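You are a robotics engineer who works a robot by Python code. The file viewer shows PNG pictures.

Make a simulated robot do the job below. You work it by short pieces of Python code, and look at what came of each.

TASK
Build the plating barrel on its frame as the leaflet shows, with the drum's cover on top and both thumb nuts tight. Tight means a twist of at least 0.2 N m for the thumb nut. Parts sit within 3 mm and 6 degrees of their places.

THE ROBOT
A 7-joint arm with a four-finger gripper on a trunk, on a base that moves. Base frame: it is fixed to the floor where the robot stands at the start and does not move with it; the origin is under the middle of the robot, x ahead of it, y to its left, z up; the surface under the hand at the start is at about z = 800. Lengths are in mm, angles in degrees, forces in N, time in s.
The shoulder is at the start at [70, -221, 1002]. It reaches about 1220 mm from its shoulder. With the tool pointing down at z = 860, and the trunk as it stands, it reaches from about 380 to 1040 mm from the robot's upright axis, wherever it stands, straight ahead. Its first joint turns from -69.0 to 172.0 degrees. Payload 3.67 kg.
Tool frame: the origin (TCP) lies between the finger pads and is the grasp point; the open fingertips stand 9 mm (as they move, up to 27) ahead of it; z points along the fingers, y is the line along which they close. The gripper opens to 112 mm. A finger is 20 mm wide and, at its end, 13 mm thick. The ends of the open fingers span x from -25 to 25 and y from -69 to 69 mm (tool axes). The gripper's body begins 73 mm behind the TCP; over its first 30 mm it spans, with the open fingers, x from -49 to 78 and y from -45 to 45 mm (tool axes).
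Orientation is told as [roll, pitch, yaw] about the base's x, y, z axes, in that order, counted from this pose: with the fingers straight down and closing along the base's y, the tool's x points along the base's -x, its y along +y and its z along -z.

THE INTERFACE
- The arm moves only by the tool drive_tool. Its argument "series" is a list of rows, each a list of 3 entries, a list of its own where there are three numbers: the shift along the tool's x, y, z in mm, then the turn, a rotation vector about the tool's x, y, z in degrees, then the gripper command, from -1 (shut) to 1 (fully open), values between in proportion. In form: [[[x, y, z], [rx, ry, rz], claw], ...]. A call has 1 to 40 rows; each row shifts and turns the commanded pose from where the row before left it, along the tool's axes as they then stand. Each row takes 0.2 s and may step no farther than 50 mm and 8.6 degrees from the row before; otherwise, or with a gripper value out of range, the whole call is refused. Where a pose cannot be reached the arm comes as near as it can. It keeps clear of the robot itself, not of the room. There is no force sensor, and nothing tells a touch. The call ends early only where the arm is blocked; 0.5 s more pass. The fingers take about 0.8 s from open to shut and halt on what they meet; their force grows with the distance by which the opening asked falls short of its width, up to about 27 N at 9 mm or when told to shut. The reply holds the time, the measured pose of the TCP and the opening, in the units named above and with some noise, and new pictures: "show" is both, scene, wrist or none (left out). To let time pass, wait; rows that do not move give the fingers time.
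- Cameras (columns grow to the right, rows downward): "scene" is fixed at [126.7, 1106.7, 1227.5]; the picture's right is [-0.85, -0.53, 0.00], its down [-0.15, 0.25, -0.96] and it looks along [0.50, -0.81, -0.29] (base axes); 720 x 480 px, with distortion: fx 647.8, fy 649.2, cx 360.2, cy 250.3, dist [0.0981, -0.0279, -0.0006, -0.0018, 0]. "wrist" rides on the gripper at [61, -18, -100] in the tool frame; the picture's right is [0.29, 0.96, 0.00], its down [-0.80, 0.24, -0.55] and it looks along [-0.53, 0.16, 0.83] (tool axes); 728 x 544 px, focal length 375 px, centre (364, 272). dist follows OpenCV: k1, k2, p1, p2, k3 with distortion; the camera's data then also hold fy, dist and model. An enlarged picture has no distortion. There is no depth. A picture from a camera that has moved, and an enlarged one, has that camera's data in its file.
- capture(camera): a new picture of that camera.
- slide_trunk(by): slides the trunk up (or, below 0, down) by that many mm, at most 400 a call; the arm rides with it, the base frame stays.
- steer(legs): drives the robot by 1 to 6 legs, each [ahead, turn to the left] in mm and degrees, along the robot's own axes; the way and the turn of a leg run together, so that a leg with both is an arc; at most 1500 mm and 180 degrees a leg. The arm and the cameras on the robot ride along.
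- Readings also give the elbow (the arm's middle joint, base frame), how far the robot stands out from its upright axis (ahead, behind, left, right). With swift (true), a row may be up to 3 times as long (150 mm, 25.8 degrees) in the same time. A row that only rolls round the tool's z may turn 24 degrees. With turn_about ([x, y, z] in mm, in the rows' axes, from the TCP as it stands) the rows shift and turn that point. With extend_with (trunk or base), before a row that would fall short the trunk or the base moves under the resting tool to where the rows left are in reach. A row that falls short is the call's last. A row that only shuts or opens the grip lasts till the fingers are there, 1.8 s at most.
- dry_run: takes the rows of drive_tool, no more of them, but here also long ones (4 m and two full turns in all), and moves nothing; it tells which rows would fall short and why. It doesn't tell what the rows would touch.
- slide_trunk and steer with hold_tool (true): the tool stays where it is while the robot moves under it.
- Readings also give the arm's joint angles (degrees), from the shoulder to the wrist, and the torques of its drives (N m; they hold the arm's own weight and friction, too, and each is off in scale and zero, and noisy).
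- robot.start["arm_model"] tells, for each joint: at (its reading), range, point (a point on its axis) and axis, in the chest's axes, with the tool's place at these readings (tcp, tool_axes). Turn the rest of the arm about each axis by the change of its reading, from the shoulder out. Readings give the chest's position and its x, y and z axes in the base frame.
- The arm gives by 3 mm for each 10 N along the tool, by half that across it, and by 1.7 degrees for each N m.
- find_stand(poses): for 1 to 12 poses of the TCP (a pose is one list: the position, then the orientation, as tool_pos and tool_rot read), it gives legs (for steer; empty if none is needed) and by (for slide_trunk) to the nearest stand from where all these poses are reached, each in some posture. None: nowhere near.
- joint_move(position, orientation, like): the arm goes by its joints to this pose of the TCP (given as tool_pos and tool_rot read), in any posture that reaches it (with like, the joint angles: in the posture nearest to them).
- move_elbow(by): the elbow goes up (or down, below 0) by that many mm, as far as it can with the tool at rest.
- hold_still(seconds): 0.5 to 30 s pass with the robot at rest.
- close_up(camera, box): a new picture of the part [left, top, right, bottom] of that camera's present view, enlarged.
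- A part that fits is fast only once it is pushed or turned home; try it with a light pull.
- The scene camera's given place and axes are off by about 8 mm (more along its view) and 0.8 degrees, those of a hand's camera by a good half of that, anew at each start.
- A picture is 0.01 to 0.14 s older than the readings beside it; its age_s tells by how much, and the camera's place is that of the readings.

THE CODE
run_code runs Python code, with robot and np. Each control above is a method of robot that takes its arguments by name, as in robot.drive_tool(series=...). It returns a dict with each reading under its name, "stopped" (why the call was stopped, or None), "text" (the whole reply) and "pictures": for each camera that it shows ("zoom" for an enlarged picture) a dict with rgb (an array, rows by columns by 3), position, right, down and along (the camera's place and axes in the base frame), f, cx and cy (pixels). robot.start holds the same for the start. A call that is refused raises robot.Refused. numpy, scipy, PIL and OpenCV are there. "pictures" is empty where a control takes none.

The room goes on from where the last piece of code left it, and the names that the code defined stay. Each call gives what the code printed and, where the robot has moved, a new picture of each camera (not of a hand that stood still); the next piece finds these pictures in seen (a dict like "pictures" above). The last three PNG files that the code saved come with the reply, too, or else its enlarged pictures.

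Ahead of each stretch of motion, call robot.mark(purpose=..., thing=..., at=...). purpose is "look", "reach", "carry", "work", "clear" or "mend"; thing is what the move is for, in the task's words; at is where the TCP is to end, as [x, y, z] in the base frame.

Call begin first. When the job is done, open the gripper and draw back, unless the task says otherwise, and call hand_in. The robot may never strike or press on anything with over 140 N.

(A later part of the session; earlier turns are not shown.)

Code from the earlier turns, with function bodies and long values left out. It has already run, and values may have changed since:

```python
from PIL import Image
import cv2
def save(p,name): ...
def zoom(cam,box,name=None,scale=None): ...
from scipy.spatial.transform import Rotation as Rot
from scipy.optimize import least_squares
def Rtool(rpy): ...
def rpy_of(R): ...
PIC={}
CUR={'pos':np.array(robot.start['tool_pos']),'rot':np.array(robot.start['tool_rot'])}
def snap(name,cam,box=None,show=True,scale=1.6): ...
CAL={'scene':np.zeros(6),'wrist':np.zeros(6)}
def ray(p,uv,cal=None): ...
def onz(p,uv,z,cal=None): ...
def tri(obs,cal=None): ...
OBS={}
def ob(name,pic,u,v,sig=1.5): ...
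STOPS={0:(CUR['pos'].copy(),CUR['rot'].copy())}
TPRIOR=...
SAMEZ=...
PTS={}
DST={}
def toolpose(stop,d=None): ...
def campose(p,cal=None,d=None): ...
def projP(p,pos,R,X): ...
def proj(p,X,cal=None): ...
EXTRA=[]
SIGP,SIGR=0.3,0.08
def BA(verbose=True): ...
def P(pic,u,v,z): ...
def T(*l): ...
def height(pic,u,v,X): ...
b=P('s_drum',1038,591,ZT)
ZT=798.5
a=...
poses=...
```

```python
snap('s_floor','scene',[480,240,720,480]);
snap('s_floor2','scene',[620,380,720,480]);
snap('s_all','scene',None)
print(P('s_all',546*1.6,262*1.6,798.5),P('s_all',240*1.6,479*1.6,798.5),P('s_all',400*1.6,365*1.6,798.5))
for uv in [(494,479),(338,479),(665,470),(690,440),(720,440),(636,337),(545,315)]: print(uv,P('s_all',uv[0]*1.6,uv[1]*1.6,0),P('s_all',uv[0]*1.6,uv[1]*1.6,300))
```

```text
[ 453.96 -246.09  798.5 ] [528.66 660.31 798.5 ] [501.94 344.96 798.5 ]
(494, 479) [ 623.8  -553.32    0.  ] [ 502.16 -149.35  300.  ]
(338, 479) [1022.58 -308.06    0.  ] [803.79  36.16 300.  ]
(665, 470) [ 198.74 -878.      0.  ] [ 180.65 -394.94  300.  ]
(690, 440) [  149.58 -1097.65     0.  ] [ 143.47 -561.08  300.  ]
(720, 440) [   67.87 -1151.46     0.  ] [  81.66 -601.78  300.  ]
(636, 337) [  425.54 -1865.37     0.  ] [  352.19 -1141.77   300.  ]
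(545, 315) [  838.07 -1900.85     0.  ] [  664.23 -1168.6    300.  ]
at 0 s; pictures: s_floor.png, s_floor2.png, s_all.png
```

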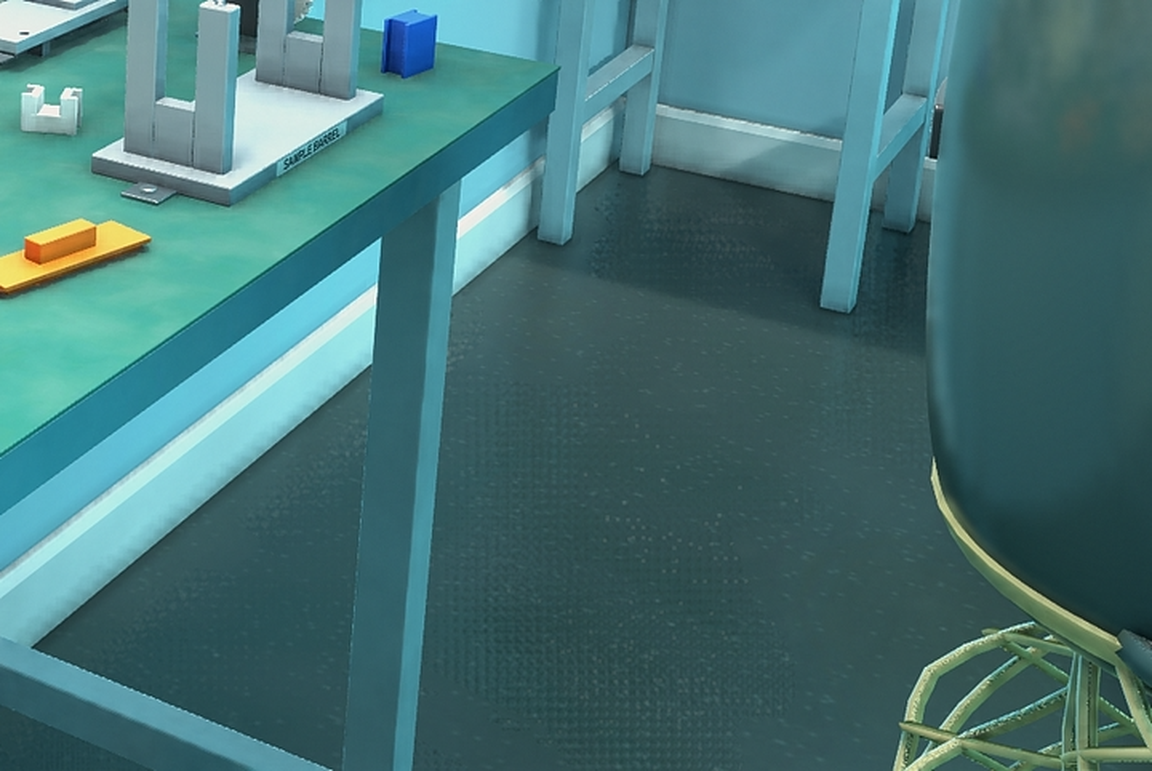

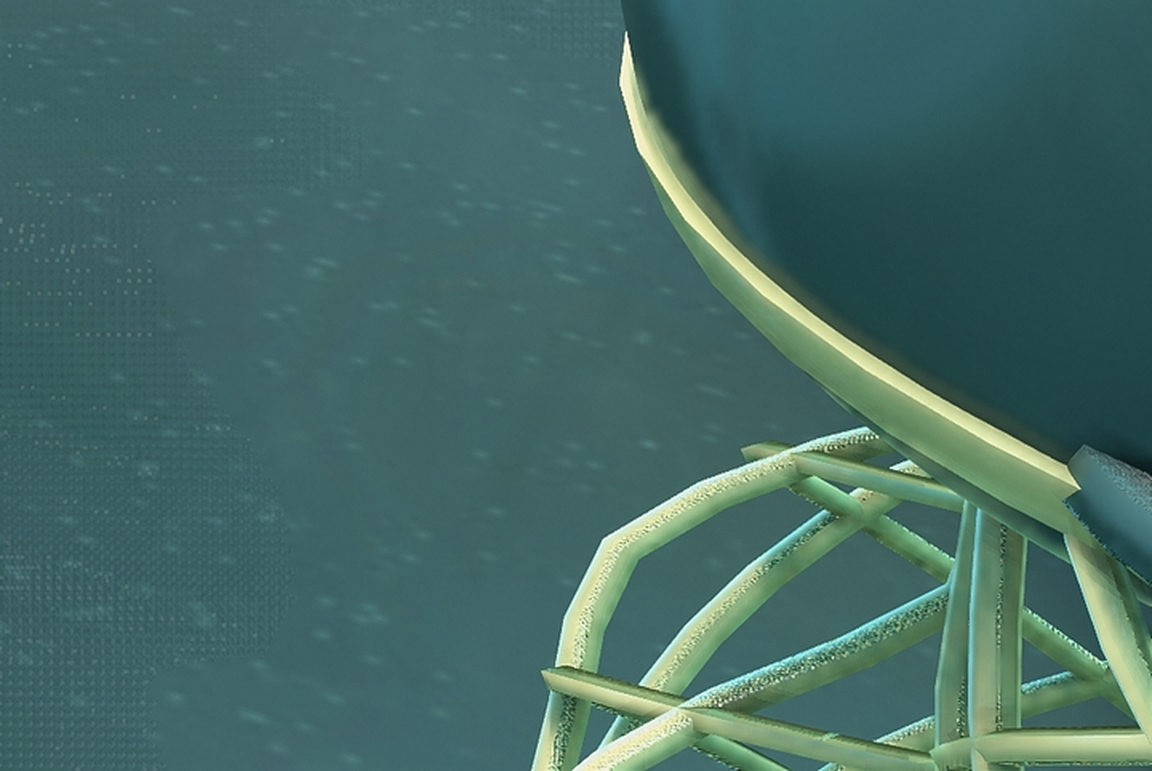

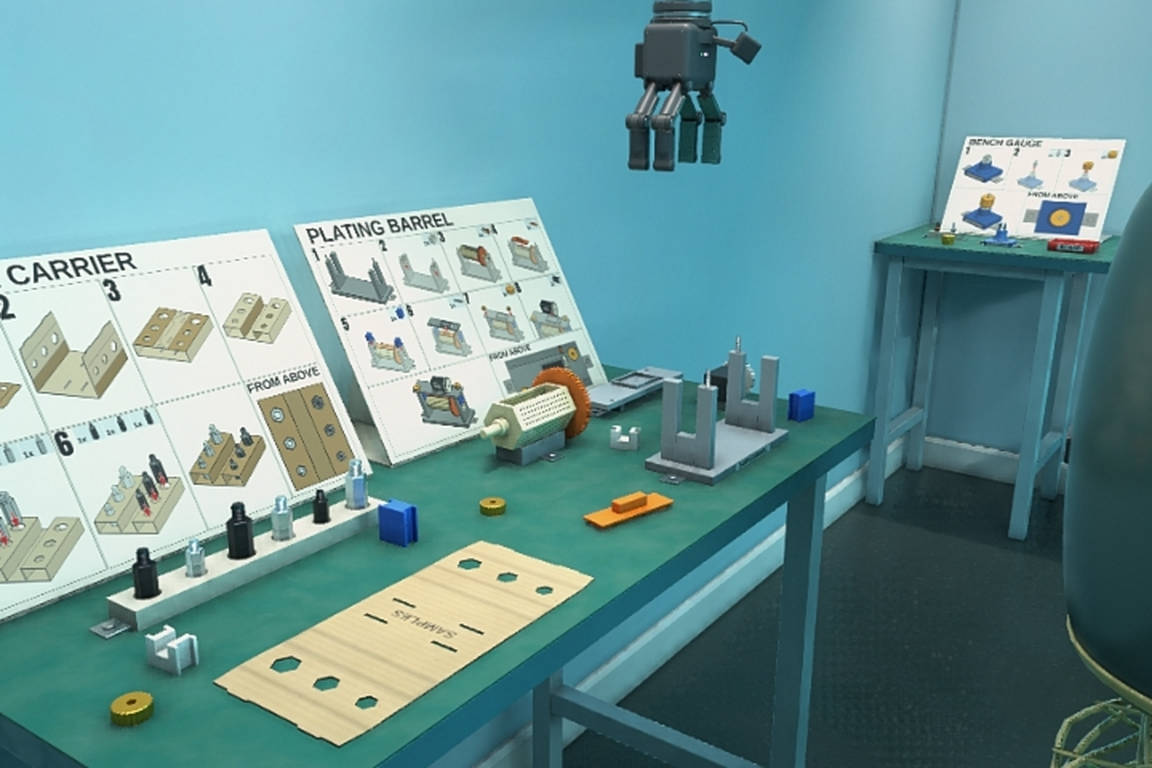

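```python
AM=robot.start['arm_model']
qa=np.array(AM['at']); PT=np.array(AM['point']); AX=np.array(AM['axis']); AX/=np.linalg.norm(AX,axis=1)[:,None]; RNG=np.array(AM['range'])
def rodr(a,t):
    K=np.array([[0,-a[2],a[1]],[a[2],0,-a[0]],[-a[1],a[0],0]]); return np.eye(3)+np.sin(t)*K+(1-np.cos(t))*K@K
def fk(q,full=False):
    R=np.eye(3); t=np.zeros(3); ps=[];axs=[]
    for i in range(7):
        ps.append(R@PT[i]+t); axs.append(R@AX[i])
        Ri=rodr(AX[i],np.radians(q[i]-qa[i])); t=R@(PT[i]-Ri@PT[i])+t; R=R@Ri
    p=R@np.array(AM['tcp'])+t; Q=R@np.array(AM['tool_axes']).T
    return (p,Q,np.array(ps),np.array(axs)) if full else (p,Q)
def ik(pose,stand,q0,ch=1002.4):
    Rb=Rot.from_euler('z',stand[2],degrees=True).as_matrix()
    p=Rb.T@(np.array(pose[:3])-[stand[0],stand[1],ch]); Q=Rb.T@Rtool(pose[3:])
    mid=RNG.mean(1); half=(RNG[:,1]-RNG[:,0])/2
    def f(q):
        a,B=fk(q); return np.concatenate([(a-p),Rot.from_matrix(B@Q.T).as_rotvec()*300,1.0*((q-mid)/half)**8,0.002*(q-q0)])
    s=least_squares(f,np.clip(q0,RNG[:,0]+1,RNG[:,1]-1),bounds=(RNG[:,0],RNG[:,1]),max_nfev=60)
    return s.x,np.linalg.norm(s.fun[:6]),np.min(np.minimum(s.x-RNG[:,0],RNG[:,1]-s.x))
poses={'b1':[685,29,830,0,0,17],'L':[584,69,950,0,0,-4],'R':[569,-91,950,0,0,-4],'b2':[748,645,830,0,0,0],'n2':[717,704,830,0,0,0],'k1':[747,385,850,0,0,0],'k2':[538,-196,850,0,0,-15],'br':[785,-160,830,0,0,-95],'br+':[785,-160,830,0,0,85],'dr':[770,110,860,0,0,85],'mid':[577,-11,980,0,0,85]}
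for st in [(0,375,0),(0,330,10),(0,280,20),(0,220,30),(0,150,45),(0,0,60)]:
    print(st)
    for n,p in poses.items():
        q,e,m=ik(p,st,np.array([140,10,20,90,0,-50,20.]))
        print('   ',n,np.round(q),round(e,1),round(m))
```

```text
(0, 375, 0)
    b1 [148.  24.   4. 111. -35. -42.   1.] 0.0 22
    L [164.  36.  14. 122. -46. -58.  38.] 0.0 6
    R [155.  -7. -37. 118.  27. -49. -47.] 0.0 15
    b2 [113.  -4.  64.  75. -59. -72.  69.] 0.0 19
    n2 [108.  -8.  72.  72. -67. -77.  75.] 0.0 15
    k1 [136.   5.  33.  97. -34. -51.  45.] 0.0 28
    k2 [151.   9. -38. 117.  18. -37. -38.] 0.0 19
    br [136.  13. -21.  86.   7. -49.  67.] 0.0 34
    br+ [137.  46.  18.  86. -52. -63. -75.] 0.0 33
    dr [137.  32.  28.  99. -51. -59. -51.] 0.0 33
    mid [144.  69.  51. 119. -69. -93. -40.] 0.0 22
(0, 330, 10)
    b1 [152.  13. -15. 117.  -7. -33. -20.] 0.0 18
    L [163. -13. -27. 128.  27. -46. -29.] 0.0 7
    R [154. -10. -49. 124.  34. -50. -54.] 0.0 13
    b2 [119.  -1.  51.  77. -48. -64.  68.] 0.0 22
    n2 [114.  -4.  60.  74. -56. -70.  75.] 0.0 19
    k1 [139.   8.  25. 101. -30. -47.  46.] 0.0 31
    k2 [150.   7. -52. 123.  33. -37. -52.] 0.0 20
    br [140.  16. -31.  94.  13. -45.  63.] 0.0 30
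    br+ [150.  40.  -9.  94. -38. -52. -80.] 0.0 20
    dr [145.  36.  18. 105. -50. -56. -47.] 0.0 25
    mid [ 147.   81.   55.  125.  -71. -103.  -32.] 0.0 12
(0, 280, 20)
    b1 [156.  15. -23. 122.  -7. -31. -18.] 0.0 14
    L [163. -15. -35. 132.  30. -46. -30.] 0.0 7
    R [152. -10. -59. 129.  38. -51. -58.] 0.0 13
    b2 [124.   1.  39.  79. -38. -59.  66.] 0.0 24
    n2 [120.  -1.  48.  75. -45. -64.  73.] 0.0 22
    k1 [143.  10.  16. 104. -25. -44.  46.] 0.0 27
    k2 [148.   6. -63. 129.  43. -38. -61.] 0.0 15
    br [145.  19. -40. 101.  14. -42.  62.] 0.0 25
    br+ [ 150.   24.  -35.  101.    0.  -41. -107.] 0.0 20
    dr [153.  42.   9. 110. -53. -56. -41.] 0.0 17
    mid [  99.   91.  108.  130.  -71. -111.  -23.] 0.0 4
(0, 220, 30)
    b1 [157.  12. -32. 126.   5. -28. -25.] 0.1 13
    L [163. -16. -42. 136.  32. -46. -29.] 0.0 7
    R [150. -11. -69. 134.  41. -52. -60.] 0.0 10
    b2 [128.   1.  27.  79. -26. -56.  62.] 0.0 24
    n2 [125.  -2.  33.  74. -30. -59.  68.] 0.0 21
    k1 [145.  13.  10. 106. -25. -43.  50.] 0.0 25
    k2 [146.   7. -73. 135.  52. -41. -69.] 0.0 9
    br [147.  19. -50. 107.  22. -40.  57.] 0.0 23
    br+ [ 149.   20.  -49.  107.   18.  -39. -120.] 0.0 21
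    dr [152.   7. -26. 114.  11. -38. -90.] 0.0 18
    mid [  80.  101.  128.  134.  -68. -108.  -17.] 0.0 7
(0, 150, 45)
    b1 [151.   5. -51. 131.  38. -32. -54.] 0.0 13
    L [160. -16. -56. 140.  36. -48. -30.] 0.0 4
    R [146.  -7. -84. 139.  44. -54. -64.] 0.0 5
    b2 [131.   5.  11.  80. -15. -52.  58.] 0.0 28
    n2 [128.   1.  14.  75. -15. -55.  62.] 0.0 24
    k1 [149.  10.  -8. 109.  -7. -39.  38.] 0.0 21
    k2 [144.  12. -88. 140.  58. -44. -77.] 0.0 4
    br [148.  21. -66. 113.  34. -40.  47.] 0.0 22
    br+ [ 148.   21.  -66.  113.   33.  -40. -133.] 0.0 22
    dr [152.   7. -42. 119.  23. -38. -98.] 0.0 18
    mid [ 155.  -15.  -71.  138.   36.  -54. -133.] 0.0 6
(0, 0, 60)
    b1 [150.   5. -56. 133.  43. -33. -47.] 0.0 11
    L [160. -16. -56. 140.  36. -48. -16.] 0.0 4
    R [145. -10. -88. 144.  45. -55. -53.] 0.0 0
    b2 [126.   8.  -0.  68.  -5. -58.  56.] 0.0 31
    n2 [122.   6.   5.  61.  -9. -62.  61.] 0.0 29
    k1 [148.  17. -12. 103. -11. -42.  49.] 0.0 22
    k2 [ 106.   16. -100.  144.   74.  -82.  -85.] 24.0 0
    br [145.  20. -75. 119.  45. -42.  45.] 0.0 25
    br+ [ 148.   20.  -74.  119.   42.  -41. -133.] 0.0 22
    dr [150.   7. -48. 119.  28. -39. -94.] 0.0 20
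    mid [ 157.  -17.  -72.  141.   35.  -53. -118.] 0.0 3
at 0 s; pictures: none, as the robot has not moved
```

```python
for st,ch in [((-60,375,0),1002),((-60,375,0),1120),((-30,360,0),1120)]:
    print(st,ch)
    for n,p in poses.items():
        q,e,m=ik(p,st,np.array([140,10,20,90,0,-50,20.]),ch)
        print('   ',n,np.round(q),round(e,1),round(m))
```

```text
(-60, 375, 0) 1002
    b1 [143.  22.   6. 102. -31. -45.  -3.] 0.0 27
    L [160.  27.  10. 114. -37. -55.  28.] 0.0 10
    R [157.   4. -26. 110.   8. -48. -27.] 0.0 13
    b2 [108.  -6.  66.  64. -62. -76.  62.] 0.0 17
    n2 [103.  -9.  76.  61. -71. -82.  68.] 0.0 14
    k1 [132.   4.  32.  87. -32. -55.  40.] 0.0 27
    k2 [154.  20. -27. 110.  -7. -39. -12.] 0.0 16
    br [130.  13. -19.  75.   8. -54.  68.] 0.0 36
    br+ [131.  39.  18.  75. -44. -63. -81.] 0.0 39
    dr [133.  26.  27.  89. -44. -60. -58.] 0.0 37
    mid [145.  62.  45. 112. -66. -87. -45.] 0.0 25
(-60, 375, 0) 1120
    b1 [133.  19.   3. 102. -28. -34.  -5.] 0.0 37
    L [151.  13.  -1. 117. -19. -35.  12.] 0.0 19
    R [153.  21. -15. 113. -19. -37.  -4.] 0.0 17
    b2 [102.  -8.  61.  63. -65. -69.  63.] 0.0 15
    n2 [ 95. -10.  73.  61. -76. -77.  69.] 0.0 13
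    k1 [124.   2.  29.  87. -36. -46.  42.] 0.0 25
    k2 [146.  29. -22. 110. -20. -29.  -2.] 0.0 24
    br [122.  15. -17.  75.   9. -47.  67.] 0.0 38
    br+ [122.  37.  15.  75. -42. -54. -82.] 0.0 48
    dr [126.  23.  21.  89. -42. -48. -59.] 0.0 44
    mid [151.  51.  20. 116. -64. -64. -49.] 0.0 19
(-30, 360, 0) 1120
    b1 [135.  18.   2. 106. -28. -31.  -3.] 0.0 35
    L [153.   9.  -3. 122. -14. -32.   9.] 0.0 17
    R [153.  12. -20. 118.  -2. -33. -17.] 0.0 17
    b2 [101.  -7.  64.  67. -68. -70.  68.] 0.0 16
    n2 [ 93. -10.  76.  65. -81. -79.  73.] 0.0 13
    k1 [125.   2.  31.  92. -39. -45.  47.] 0.0 25
    k2 [149.  30. -22. 115. -27. -27.   4.] 0.0 21
    br [125.  13. -18.  82.  11. -43.  66.] 0.0 36
    br+ [126.  38.  13.  82. -44. -51. -79.] 0.0 44
    dr [128.  23.  21.  95. -45. -46. -55.] 0.0 42
    mid [155.  48.  15. 120. -62. -60. -48.] 0.0 15
at 0 s; pictures: none, as the robot has not moved
```

```python
LOG=[]
def upd(r,quiet=False):
    CUR['pos']=np.array(r['tool_pos'],float); CUR['rot']=np.array(r['tool_rot'],float); CUR['open']=r['opening']
    CUR['q']=np.array(r['joint angles']); CUR['tq']=np.array(r['joint torques']); CUR['r']=r
    s=max(STOPS)+1; STOPS[s]=(CUR['pos'].copy(),CUR['rot'].copy()); CUR['stop']=s
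    LOG.append({k:v for k,v in r.items() if k not in('pictures','text')})
    if not quiet: print('stop',s,'t',r['time'],'pos',CUR['pos'],'rot',CUR['rot'],'open',r['opening'],'\n  q',CUR['q'],'tq',CUR['tq'],'chest',r['chest position'],'stopped',r['stopped'])
_snap=snap
def snap(name,cam,box=None,show=True,scale=1.6):
    p=_snap(name,cam,box,show,scale); p['stop']=CUR['stop']; return p
robot.mark(purpose='reach',thing='bearings (one stand that reaches all parts)',at=[606,403,1147])
r=robot.steer(legs=[[0,-85.6],[-391,0],[0,85.6]]); upd(r); print(r['text'])
```

```text
stop 1 t 9.6 pos [ 605.7  404.9 1147.6] rot [-0.1  0.   0.1] open 111.9 
  q [167.5  -3.3  23.6  97.6  -2.2 -69.7  24.5] tq [ 27.49  10.86  -0.29 -19.36   0.13  -0.19   0.14] chest [-31.1, 391.4, 1000.7] stopped None
time: 9.6
tool_pos: [605.7, 404.9, 1147.6]
tool_rot: [-0.1, 0.0, 0.1]
opening: 111.9
joint angles: [167.5, -3.3, 23.6, 97.6, -2.2, -69.7, 24.5]
joint torques: [27.49, 10.86, -0.29, -19.36, 0.13, -0.19, 0.14]
elbow: [183.8, 216.8, 1501.0]
trunk travel left (down, up): [-450.0, 390.0]
robot x, y, heading: [-32.9, 392.0, 0.2]
stands out: [698.0, 280.0, 300.0, 300.0]
chest position: [-31.1, 391.4, 1000.7]
chest axes: [[1.0, 0.0012, -0.0002], [-0.0012, 1.0, -0.0001], [0.0002, 0.0001, 1.0]]
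at 10 s; pictures: scene, wrist
```

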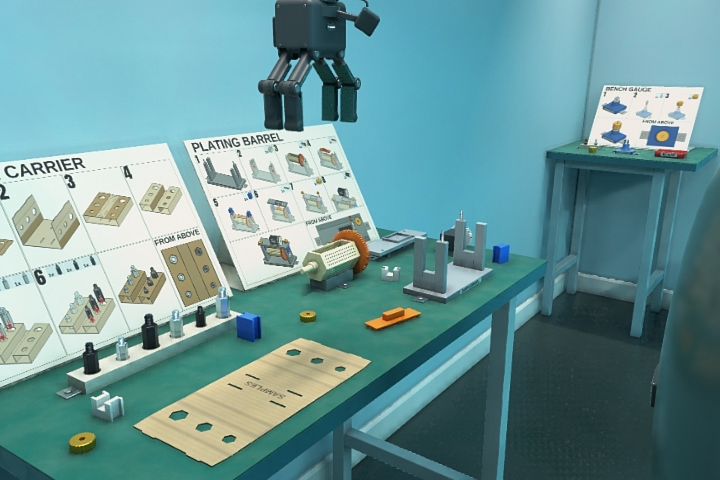

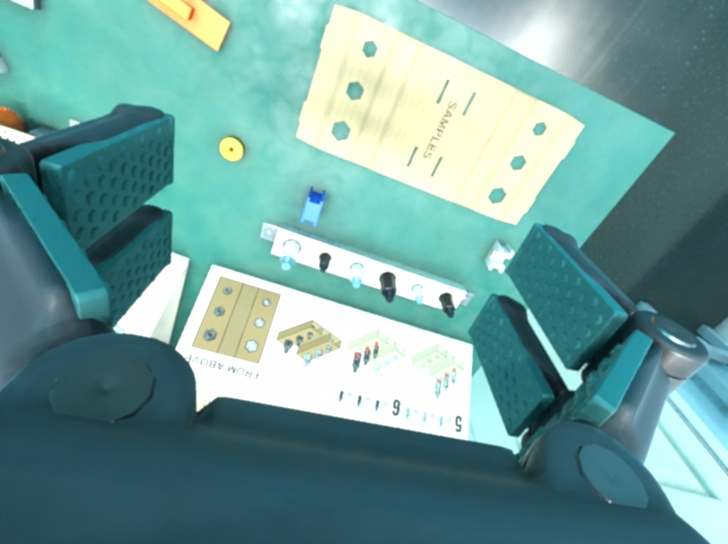

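```python
snap('w1_a','wrist',[130,0,370,180]);
snap('w1_b','wrist',[420,100,600,285]);
snap('s_grip1','scene',[250,0,400,135]);
```

```text
at 10 s; pictures: w1_a.png, w1_b.png, s_grip1.png
```

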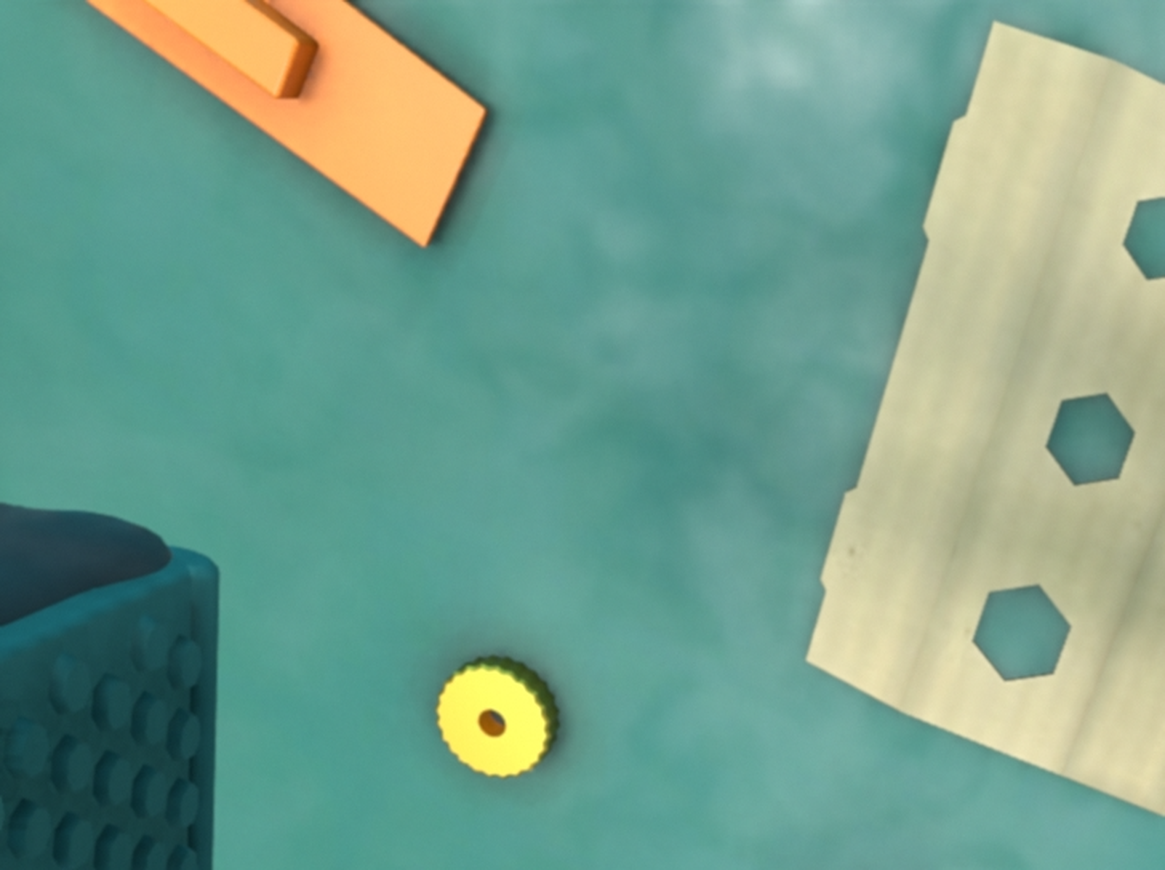

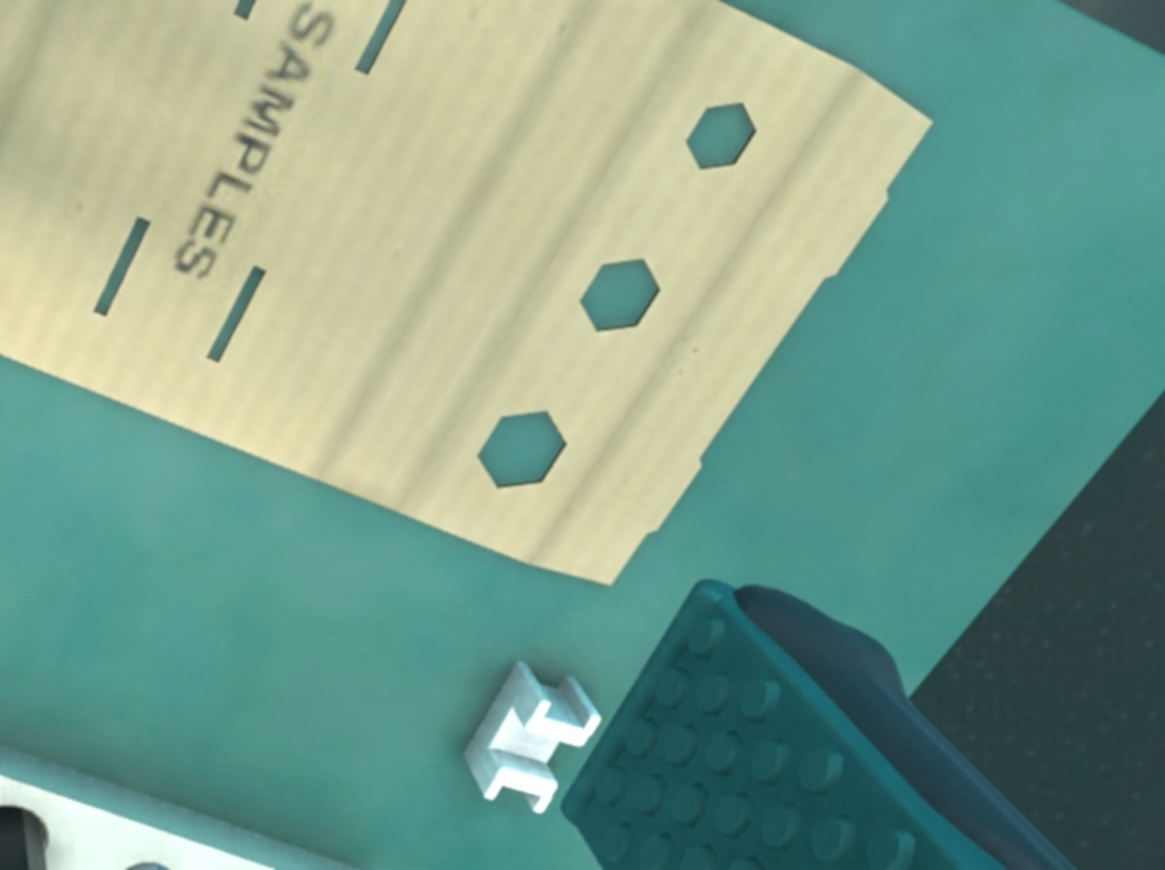

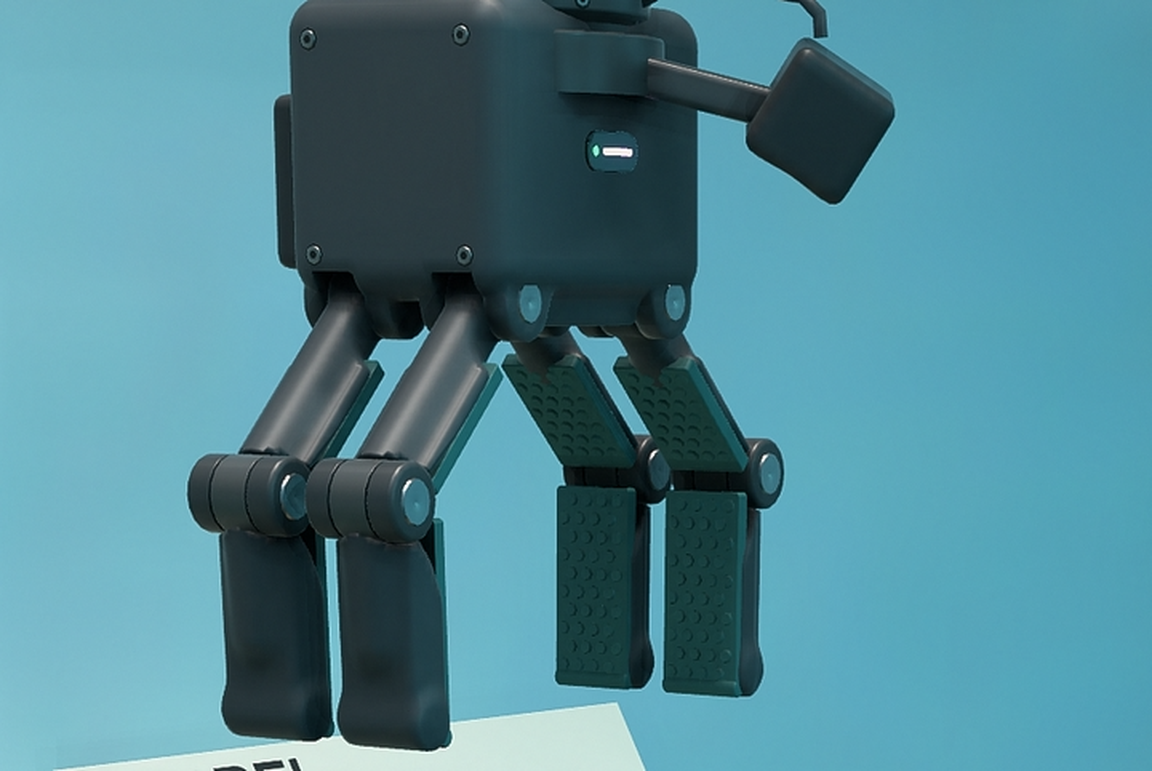

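```python
snap('s_card2','scene',[125,390,245,470]);
snap('w1_c','wrist',[255,160,375,280]);
snap('w1_d','wrist',[470,215,550,285]);
```

```text
at 10 s; pictures: s_card2.png, w1_c.png, w1_d.png
```

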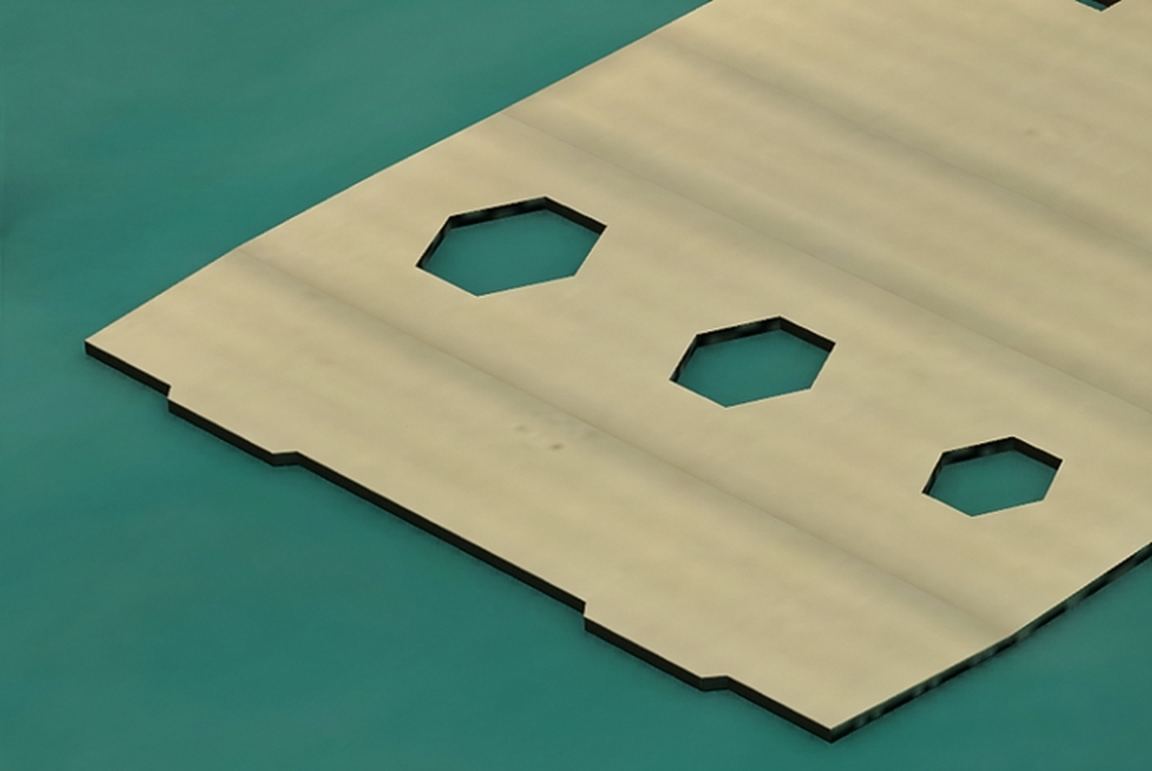

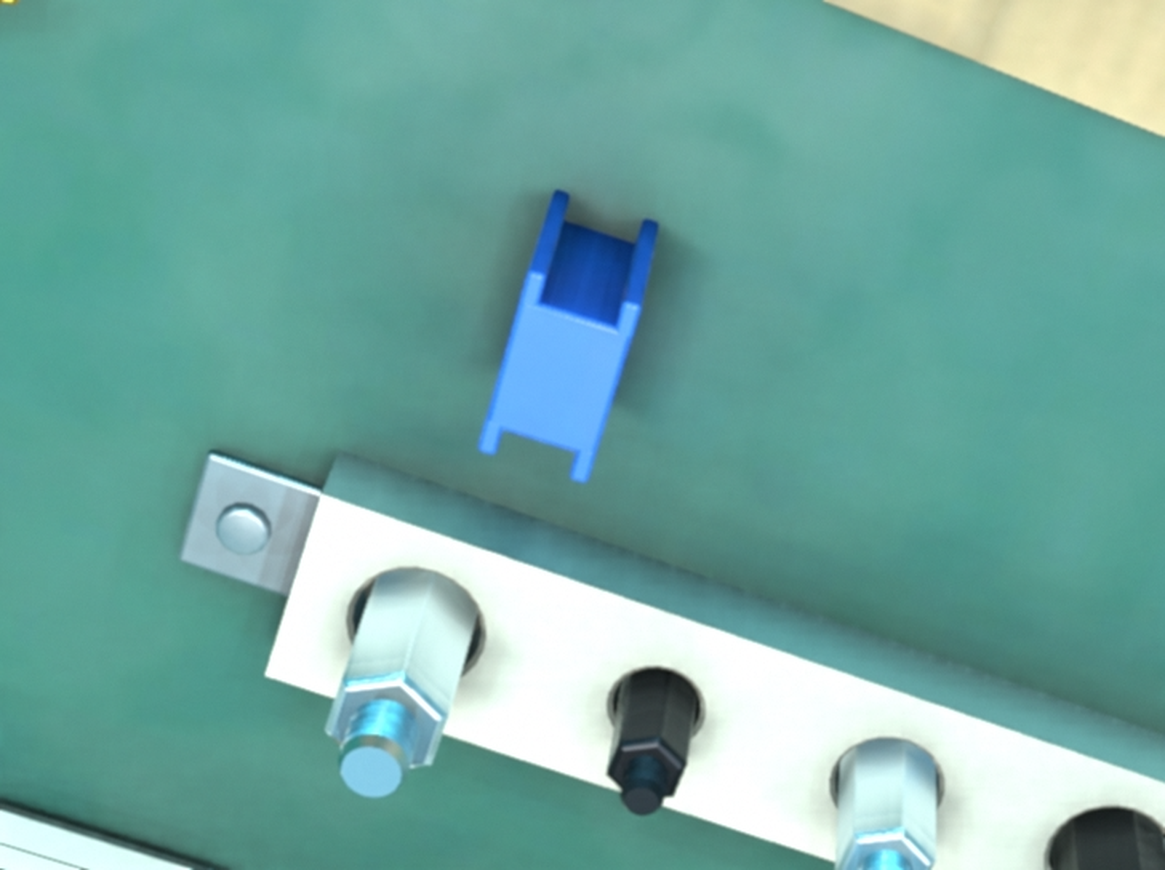

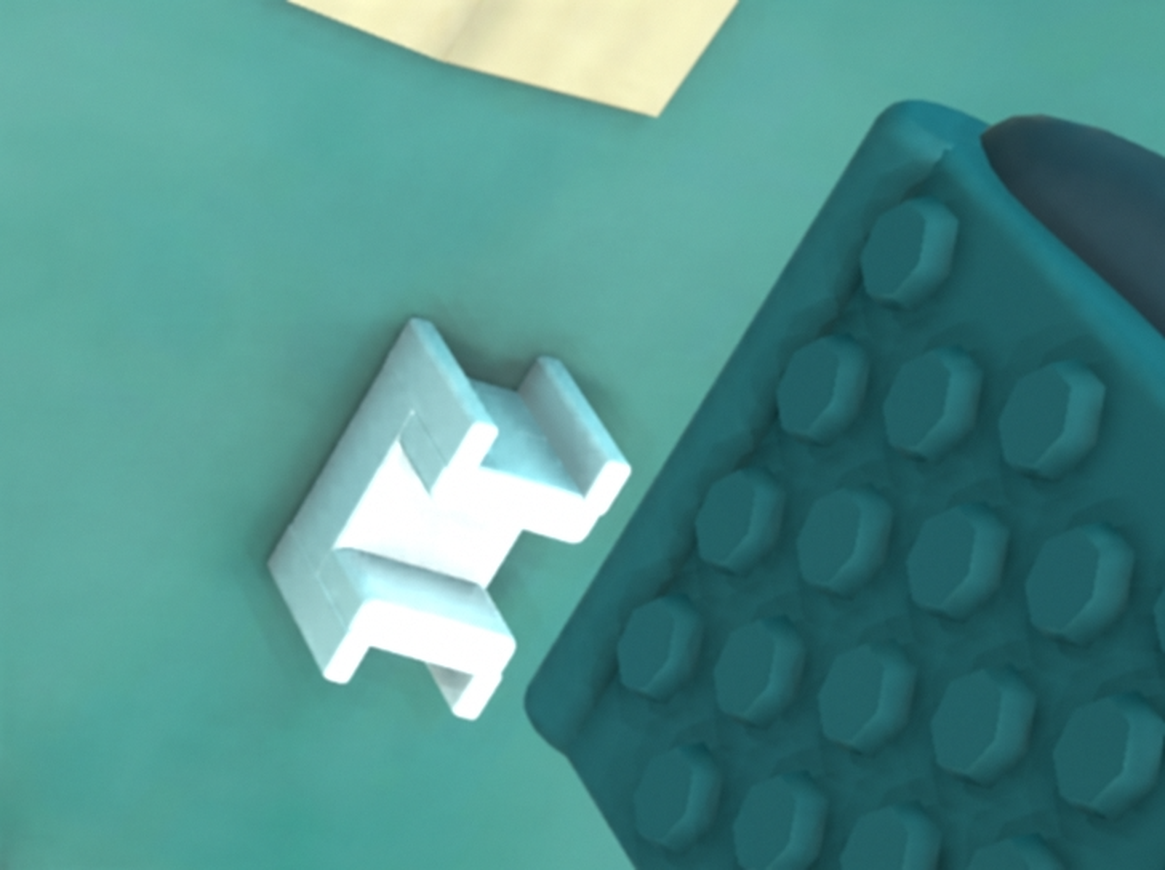

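```python
for n,l in {
 'covA':[('w1_a',426,246)],'covB':[('w1_a',486,110)],'nut1':[('w1_a',491,722)],
 'card1':[('w1_a',807,659)],'card2':[('w1_a',995,21)],'cdot1':[('w1_a',852,551)],
 'card3':[('s_card2',86,340),('s_bear2',789,445),('w1_b',611,584),('w1_d',657,116)],
 'card4':[('s_card2',832,729),('w1_b',933,122)],
 'cdot3':[('s_card2',556,447),('w1_b',695,350)],
 'so1':[('s_nut',64,74),('w1_c',371,771)],
 'T:padA':[('s_grip1',555,684)],'T:padB':[('s_grip1',742,696)],
 'T:scr1':[('s_grip1',308,39)],'T:scr2':[('s_grip1',461,34)],'T:scr3':[('s_grip1',314,254)],'T:scr4':[('s_grip1',464,255)],
 'T:hub1':[('s_grip0',541,508),('s_grip1',415,501)],'T:hub2':[('s_grip0',789,491),('s_grip1',771,472)],
 'T:hub3':[('s_grip0',626,328),('s_grip1',531,302)],'T:hub4':[('s_grip0',729,326),('s_grip1',675,301)],
}.items():
    for o in l: ob(n,*o)
TPRIOR.update({'T:hub1':([26,65,-42],20),'T:hub2':([26,-65,-42],20),'T:hub3':([27,25,-78],20),'T:hub4':([27,-25,-78],20)})
SAMEZ[3]=(['cdot1','cdot2','cdot3'],0.4)
def symm(D):
    return np.array([(D['T:hub3'][1]+D['T:hub4'][1])/0.3,(D['T:hub3'][0]-D['T:hub4'][0])/0.3,(D['T:hub3'][2]-D['T:hub4'][2])/0.3,(D['T:hub1'][1]+D['T:hub2'][1])/0.5,(D['T:hub1'][0]-D['T:hub2'][0])/0.3])
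EXTRA[:]=[symm]
BA()
```

```text
Traceback (most recent call last):
  File "code21", line 20, in <module>
    BA()
    ~~^^
  File "code12", line 82, in BA
    sol=least_squares(res,x0,loss='soft_l1',f_scale=2.0,x_scale='jac',max_nfev=40)
  File "code12", line 63, in res
    p=PIC[pn]; d=ds.get(p['stop'],np.zeros(6)); pos,R=campose(p,cal,d)
                        ~^^^^^^^^
KeyError: 'stop'
at 10 s; pictures: none, as the robot has not moved
```

```python
for p in PIC.values():
    if 'stop' not in p: p['stop']=0
BA()
```

```text
rms 0.32187552389185564 scene [ 2.79 -5.21  1.04 -0.07  1.22 -0.12] [1.8  1.8  3.12 0.08 0.09 0.12] 
wrist [ 0.31  3.04 -0.   -0.14  0.23  0.02] [2.73 1.32 1.19 0.17 0.13 0.1 ]
stop 0 [-0.    0.    0.03  0.01 -0.03  0.02]
stop 1 [ 0.    0.   -0.04 -0.    0.03 -0.02]
studL [560.87  71.79 927.06] [1.67 2.5  1.21]
studR [592.2  -91.91 926.92] [1.63 2.59 1.22]
tabL [586.18 101.5  804.74] [1.8  2.52 1.33]
covA [614.07 254.88 805.81] [1.89 2.5  1.34]
covB [586.   264.75 805.82] [1.89 2.48 1.35]
covC [552.33 168.34 805.8 ] [1.84 2.48 1.34]
covD [580.47 158.24 805.86] [1.83 2.5  1.34]
nut1 [708.66 279.58 810.44] [1.94 2.56 1.38]
card1 [675.1  347.47 801.16] [1.98 2.51 1.39]
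tabD [740.6  111.1  804.81] [1.9  2.63 1.35]
dh1 [758.54 151.71 868.07] [1.83 2.61 1.32]
dh2 [749.46 152.47 852.48] [1.85 2.61 1.33]
dh3 [751.17  68.06 868.05] [1.79 2.64 1.32]
dh4 [742.2   68.92 852.48] [1.81 2.63 1.33]
slotL_pp [596.05  74.24 844.9 ] [1.75 2.53 1.29]
slotL_mp [571.46  76.16 844.99] [1.75 2.51 1.29]
slotL_pm [595.09  63.   845.06] [1.75 2.53 1.29]
brH1 [759.46 -71.45 820.83] [1.82 2.73 1.39]
brC1 [753.9  -50.97 820.78] [1.82 2.71 1.38]
card2 [541.75 359.33 801.08] [1.96 2.43 1.41]
cdot1 [648.06 352.88 801.38] [1.98 2.5  1.4 ]
cdot2 [548.39 413.73 801.38] [2.01 2.44 1.43]
T:padA [-25.04 -55.66   9.22] [1.14 1.3  1.05]
T:padB [ 25.35 -56.8    9.21] [1.14 1.37 1.05]
T:scr1 [ -20.87   38.71 -129.  ] [1.88 2.41 1.15]
T:scr2 [  17.81   39.72 -129.  ] [1.86 2.52 1.15]
T:scr3 [-21.14  38.41 -87.05] [1.86 2.42 1.11]
T:scr4 [ 18.47  40.93 -87.06] [1.84 2.51 1.11]
card3 [701.83 647.61 801.22] [2.22 2.49 1.47]
card4 [568.28 659.3  801.29] [2.21 2.42 1.47]
cdot3 [635.26 634.48 801.24] [2.2  2.45 1.45]
so1 [811.13 371.23 865.59] [2.09 2.64 1.45]
T:hub1 [ 25.63  69.27 -40.25] [1.2  0.54 1.09]
T:hub2 [ 25.6  -69.25 -40.12] [1.2  0.56 1.08]
T:hub3 [ 25.68  27.97 -77.78] [1.21 0.47 1.09]
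T:hub4 [ 25.73 -27.97 -77.85] [1.21 0.47 1.09]
at 10 s; pictures: none, as the robot has not moved
```

```python
from scipy.ndimage import map_coordinates, gaussian_filter
def box(x0,x1,y0,y1,z0,z1,r=0.5,fit=True): return (np.array([x0,y0,z0],float),np.array([x1,y1,z1],float),r,fit)
def edge_samples(boxes,counts=None,step=1.5):
    out=[];cn=[];k=0
    for bi,(lo,hi,r,fit) in enumerate(boxes):
        if not fit: continue
        for a in range(3):
            b,c=[i for i in range(3) if i!=a]
            for sb in (0,1):
                for sc in (0,1):
                    L=hi[a]-lo[a]
                    n=counts[k] if counts is not None else int(np.clip((L-2)/step,1,40)); cn.append(n);k+=1
                    m=min(1.5,L*0.35); t=np.linspace(lo[a]+m,hi[a]-m,n) if n>1 else np.array([(lo[a]+hi[a])/2])
                    A=np.zeros((n,14)); A[:,a]=t; A[:,b]=(hi if sb else lo)[b]; A[:,c]=(hi if sc else lo)[c]
                    A[:,3+a]=1; A[:,6+b]=1 if sb else -1; A[:,9+c]=1 if sc else -1; A[:,12]=r; A[:,13]=bi
                    out.append(A)
    return np.concatenate(out),cn
def edge_pts(S,o):
    p,e,n1,n2,r=S[:,:3],S[:,3:6],S[:,6:9],S[:,9:12],S[:,12:13]
    v=o-p; v/=np.linalg.norm(v,axis=1)[:,None]
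    f1=(v*n1).sum(1)>0; f2=(v*n2).sum(1)>0
    m=np.cross(e,v); m/=np.linalg.norm(m,axis=1)[:,None]+1e-9; m*=np.sign((m*(n1+n2)).sum(1))[:,None]
    both=(f1&f2); m[both]=(n1+n2)[both]/np.sqrt(2)
    return p-r*(n1+n2)+r*m, f1|f2, both
def occluded(X,o,boxes,eps=0.15):
    d=o-X; occ=np.zeros(len(X),bool)
    for lo,hi,r,fit in boxes:
        with np.errstate(divide='ignore',invalid='ignore'):
            t0=(lo+eps-X)/d; t1=(hi-eps-X)/d
        tn=np.minimum(t0,t1).max(1); tf=np.maximum(t0,t1).min(1)
        occ|=(tf>np.maximum(tn,0))&(tn<1)
    return occ
def inside(X,boxes):
    s=np.zeros(len(X),bool)
    for lo,hi,r,fit in boxes: s|=((X>lo)&(X<hi)).all(1)
    return s
def posemat(v): return np.array([v['x'],v['y'],v['z']]),Rot.from_euler('xyz',[v.get('roll',0),v.get('pitch',0),v['yaw']],degrees=True).as_matrix()
def smooth(p):
    if '_g' not in p: p['_g']=gaussian_filter(p['rgb'].astype(float),(1,1,0))
    return p['_g']
def search(p,uv,nrm,w,thr=2.0):
    g=smooth(p); t=np.arange(-w-1,w+1.01,0.5); tan=np.stack([-nrm[:,1],nrm[:,0]],1)
    prof=0
    for s in (-2,0,2):
        Q=uv[:,None,:]+t[None,:,None]*nrm[:,None,:]+s*tan[:,None,:]-0.5
        prof=prof+np.stack([map_coordinates(g[:,:,c],[Q[...,1],Q[...,0]],order=1,mode='nearest') for c in range(3)],-1)/3
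    d=np.linalg.norm(prof[:,2:]-prof[:,:-2],axis=2); tt=t[1:-1]
    dw=d*np.exp(-0.5*(tt/(w*0.9))**2); i=dw.argmax(1); ii=np.clip(i,1,len(tt)-2); k=np.arange(len(i))
    a,b,c=d[k,ii-1],d[k,ii],d[k,ii+1]; off=np.clip(0.5*(a-c)/np.minimum(a-2*b+c,-1e-6),-1,1)*0.5
    return tt[ii]+off,(b>thr)&(i==ii),b
def infr(p,tool):
    pos,R=campose(p)
    if tool:
        t,Q=toolpose(p['stop']); pos=Q.T@(pos-t); R=Q.T@R
    return pos,R
def visible(model,v,p,S,boxes,tool,mask=None):
    t,Q=posemat(v); pos,R=infr(p,tool); o=Q.T@(pos-t)
    X,vis,both=edge_pts(S,o)
    n1,n2=S[:,6:9],S[:,9:12]
    vis&=~inside(S[:,:3]+0.1*n1-0.1*n2,boxes)&~inside(S[:,:3]-0.1*n1+0.1*n2,boxes)&~occluded(S[:,:3],o,boxes)
    uv=projP(p,pos,R,X@Q.T+t); uv2=projP(p,pos,R,(X+0.5*S[:,3:6])@Q.T+t)
    H,W=p['rgb'].shape[:2]; vis&=(uv[:,0]>4)&(uv[:,0]<W-4)&(uv[:,1]>4)&(uv[:,1]<H-4)&(((X@Q.T+t-pos)@R)[:,2]>5)
    if mask is not None: vis&=mask(p,uv*p['scale'],S)
    d=uv2-uv; d/=np.linalg.norm(d,axis=1)[:,None]+1e-9
    return uv,np.stack([-d[:,1],d[:,0]],1),vis,both
def fit(model,v,free,pics,ws=(10,6,4,3),tool=False,mask=None,prior=None,step=1.5,quiet=False):
    v=dict(v); v0=dict(v); _,cn=edge_samples(model(v),step=step)
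    for w in ws:
        boxes=model(v); S,_=edge_samples(boxes,cn); data=[]
        for pn in pics:
            p=PIC[pn]; uv,nr,vis,both=visible(model,v,p,S,boxes,tool,mask); idx=np.where(vis)[0]
            if len(idx)==0: continue
            off,ok,st=search(p,uv[idx],nr[idx],w); idx2=idx[ok]
            data.append((p,infr(p,tool),idx2,(uv[idx]+off[:,None]*nr[idx])[ok],nr[idx2],np.where(both[idx2],0.5,1.0)))
        def res(x):
            u=dict(v); u.update(zip(free,x)); S,_=edge_samples(model(u),cn); t,Q=posemat(u); r=[]
            for p,(pos,R),idx,tg,nr,wt in data:
                X,_,_=edge_pts(S[idx],Q.T@(pos-t)); r.append(((projP(p,pos,R,X@Q.T+t)-tg)*nr).sum(1)*wt)
            r.append(np.array([(u[k]-v0[k])/(prior or {}).get(k,10.) for k in free]))
            return np.concatenate(r)
        s=least_squares(res,[v[k] for k in free],loss='cauchy',f_scale=max(0.7,w/5),max_nfev=20); v.update(zip(free,map(float,s.x)))
    if not quiet: print({k:round(v[k],2) for k in free},'n',[len(d[2]) for d in data],'med',round(float(np.median(np.abs(s.fun))),2))
    return v
def overlay(name,pic,items,tool=False,crop=None,scale=None,pts=None):
    p=PIC[pic]; s=scale or p['scale']; im=np.array(Image.fromarray(p['rgb']).resize((int(p['rgb'].shape[1]*s),int(p['rgb'].shape[0]*s)),Image.LANCZOS))
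    for it,col in zip(items,[(255,0,0),(255,0,255),(255,255,0),(0,255,0)]):
        model,v=it[:2]; tl=it[2] if len(it)>2 else tool
        boxes=model(v); S,_=edge_samples(boxes,step=0.8); uv,nr,vis,both=visible(model,v,p,S,boxes,tl)
        for q in uv[vis]: cv2.circle(im,(int((q[0]*s-0.5)*16),int((q[1]*s-0.5)*16)),14,col,-1,cv2.LINE_AA,4)
    if pts is not None:
        for q in proj(p,pts): cv2.drawMarker(im,(int(round(q[0]*s-0.5)),int(round(q[1]*s-0.5))),(255,0,0),cv2.MARKER_CROSS,9,1)
    if crop: im=im[crop[1]:crop[3],crop[0]:crop[2]]
    Image.fromarray(im).save(name)
def m_frame(v):
    B=[box(-v['bw']/2,v['bw']/2,-v['bl']/2,v['bl']/2,0,v['bh'],1.0)]
    for s in (1,-1):
        y0,y1=s*v['sp']-v['t']/2,s*v['sp']+v['t']/2
        B+=[box(v['sw']/2,v['uw']/2,y0,y1,v['bh'],v['H'],v['r']),box(-v['uw']/2,-v['sw']/2,y0,y1,v['bh'],v['H'],v['r']),box(-v['sw']/2,v['sw']/2,y0,y1,v['bh'],v['hs'],0.1)]
    return B
FR=dict(x=576.5,y=-10,z=799,yaw=-4.7,bw=90,bl=196,bh=12,sp=80,t=12,sw=25,uw=69,H=108,hs=46,r=1.2)
nobot=lambda p,uv,S:S[:,2]>0.5
FR=fit(m_frame,FR,['x','y','z','yaw','bw','bl','sp','t','sw','uw','H','hs'],['s_frame1','s_frame2','w0_frame','w0_bear'],ws=(14,10,6,4,3),mask=nobot)
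overlay('a.png','s_frame1',[(m_frame,FR)]);overlay('b.png','w0_frame',[(m_frame,FR)])
```

```text
{'x': 576.3, 'y': -10.1, 'z': 798.34, 'yaw': -5.06, 'bw': 89.96, 'bl': 200.15, 'sp': 80.13, 't': 11.52, 'sw': 24.73, 'uw': 64.93, 'H': 108.69, 'hs': 46.6} n [624, 626, 318, 119] med 0.39
at 10 s; pictures: a.png, b.png
```

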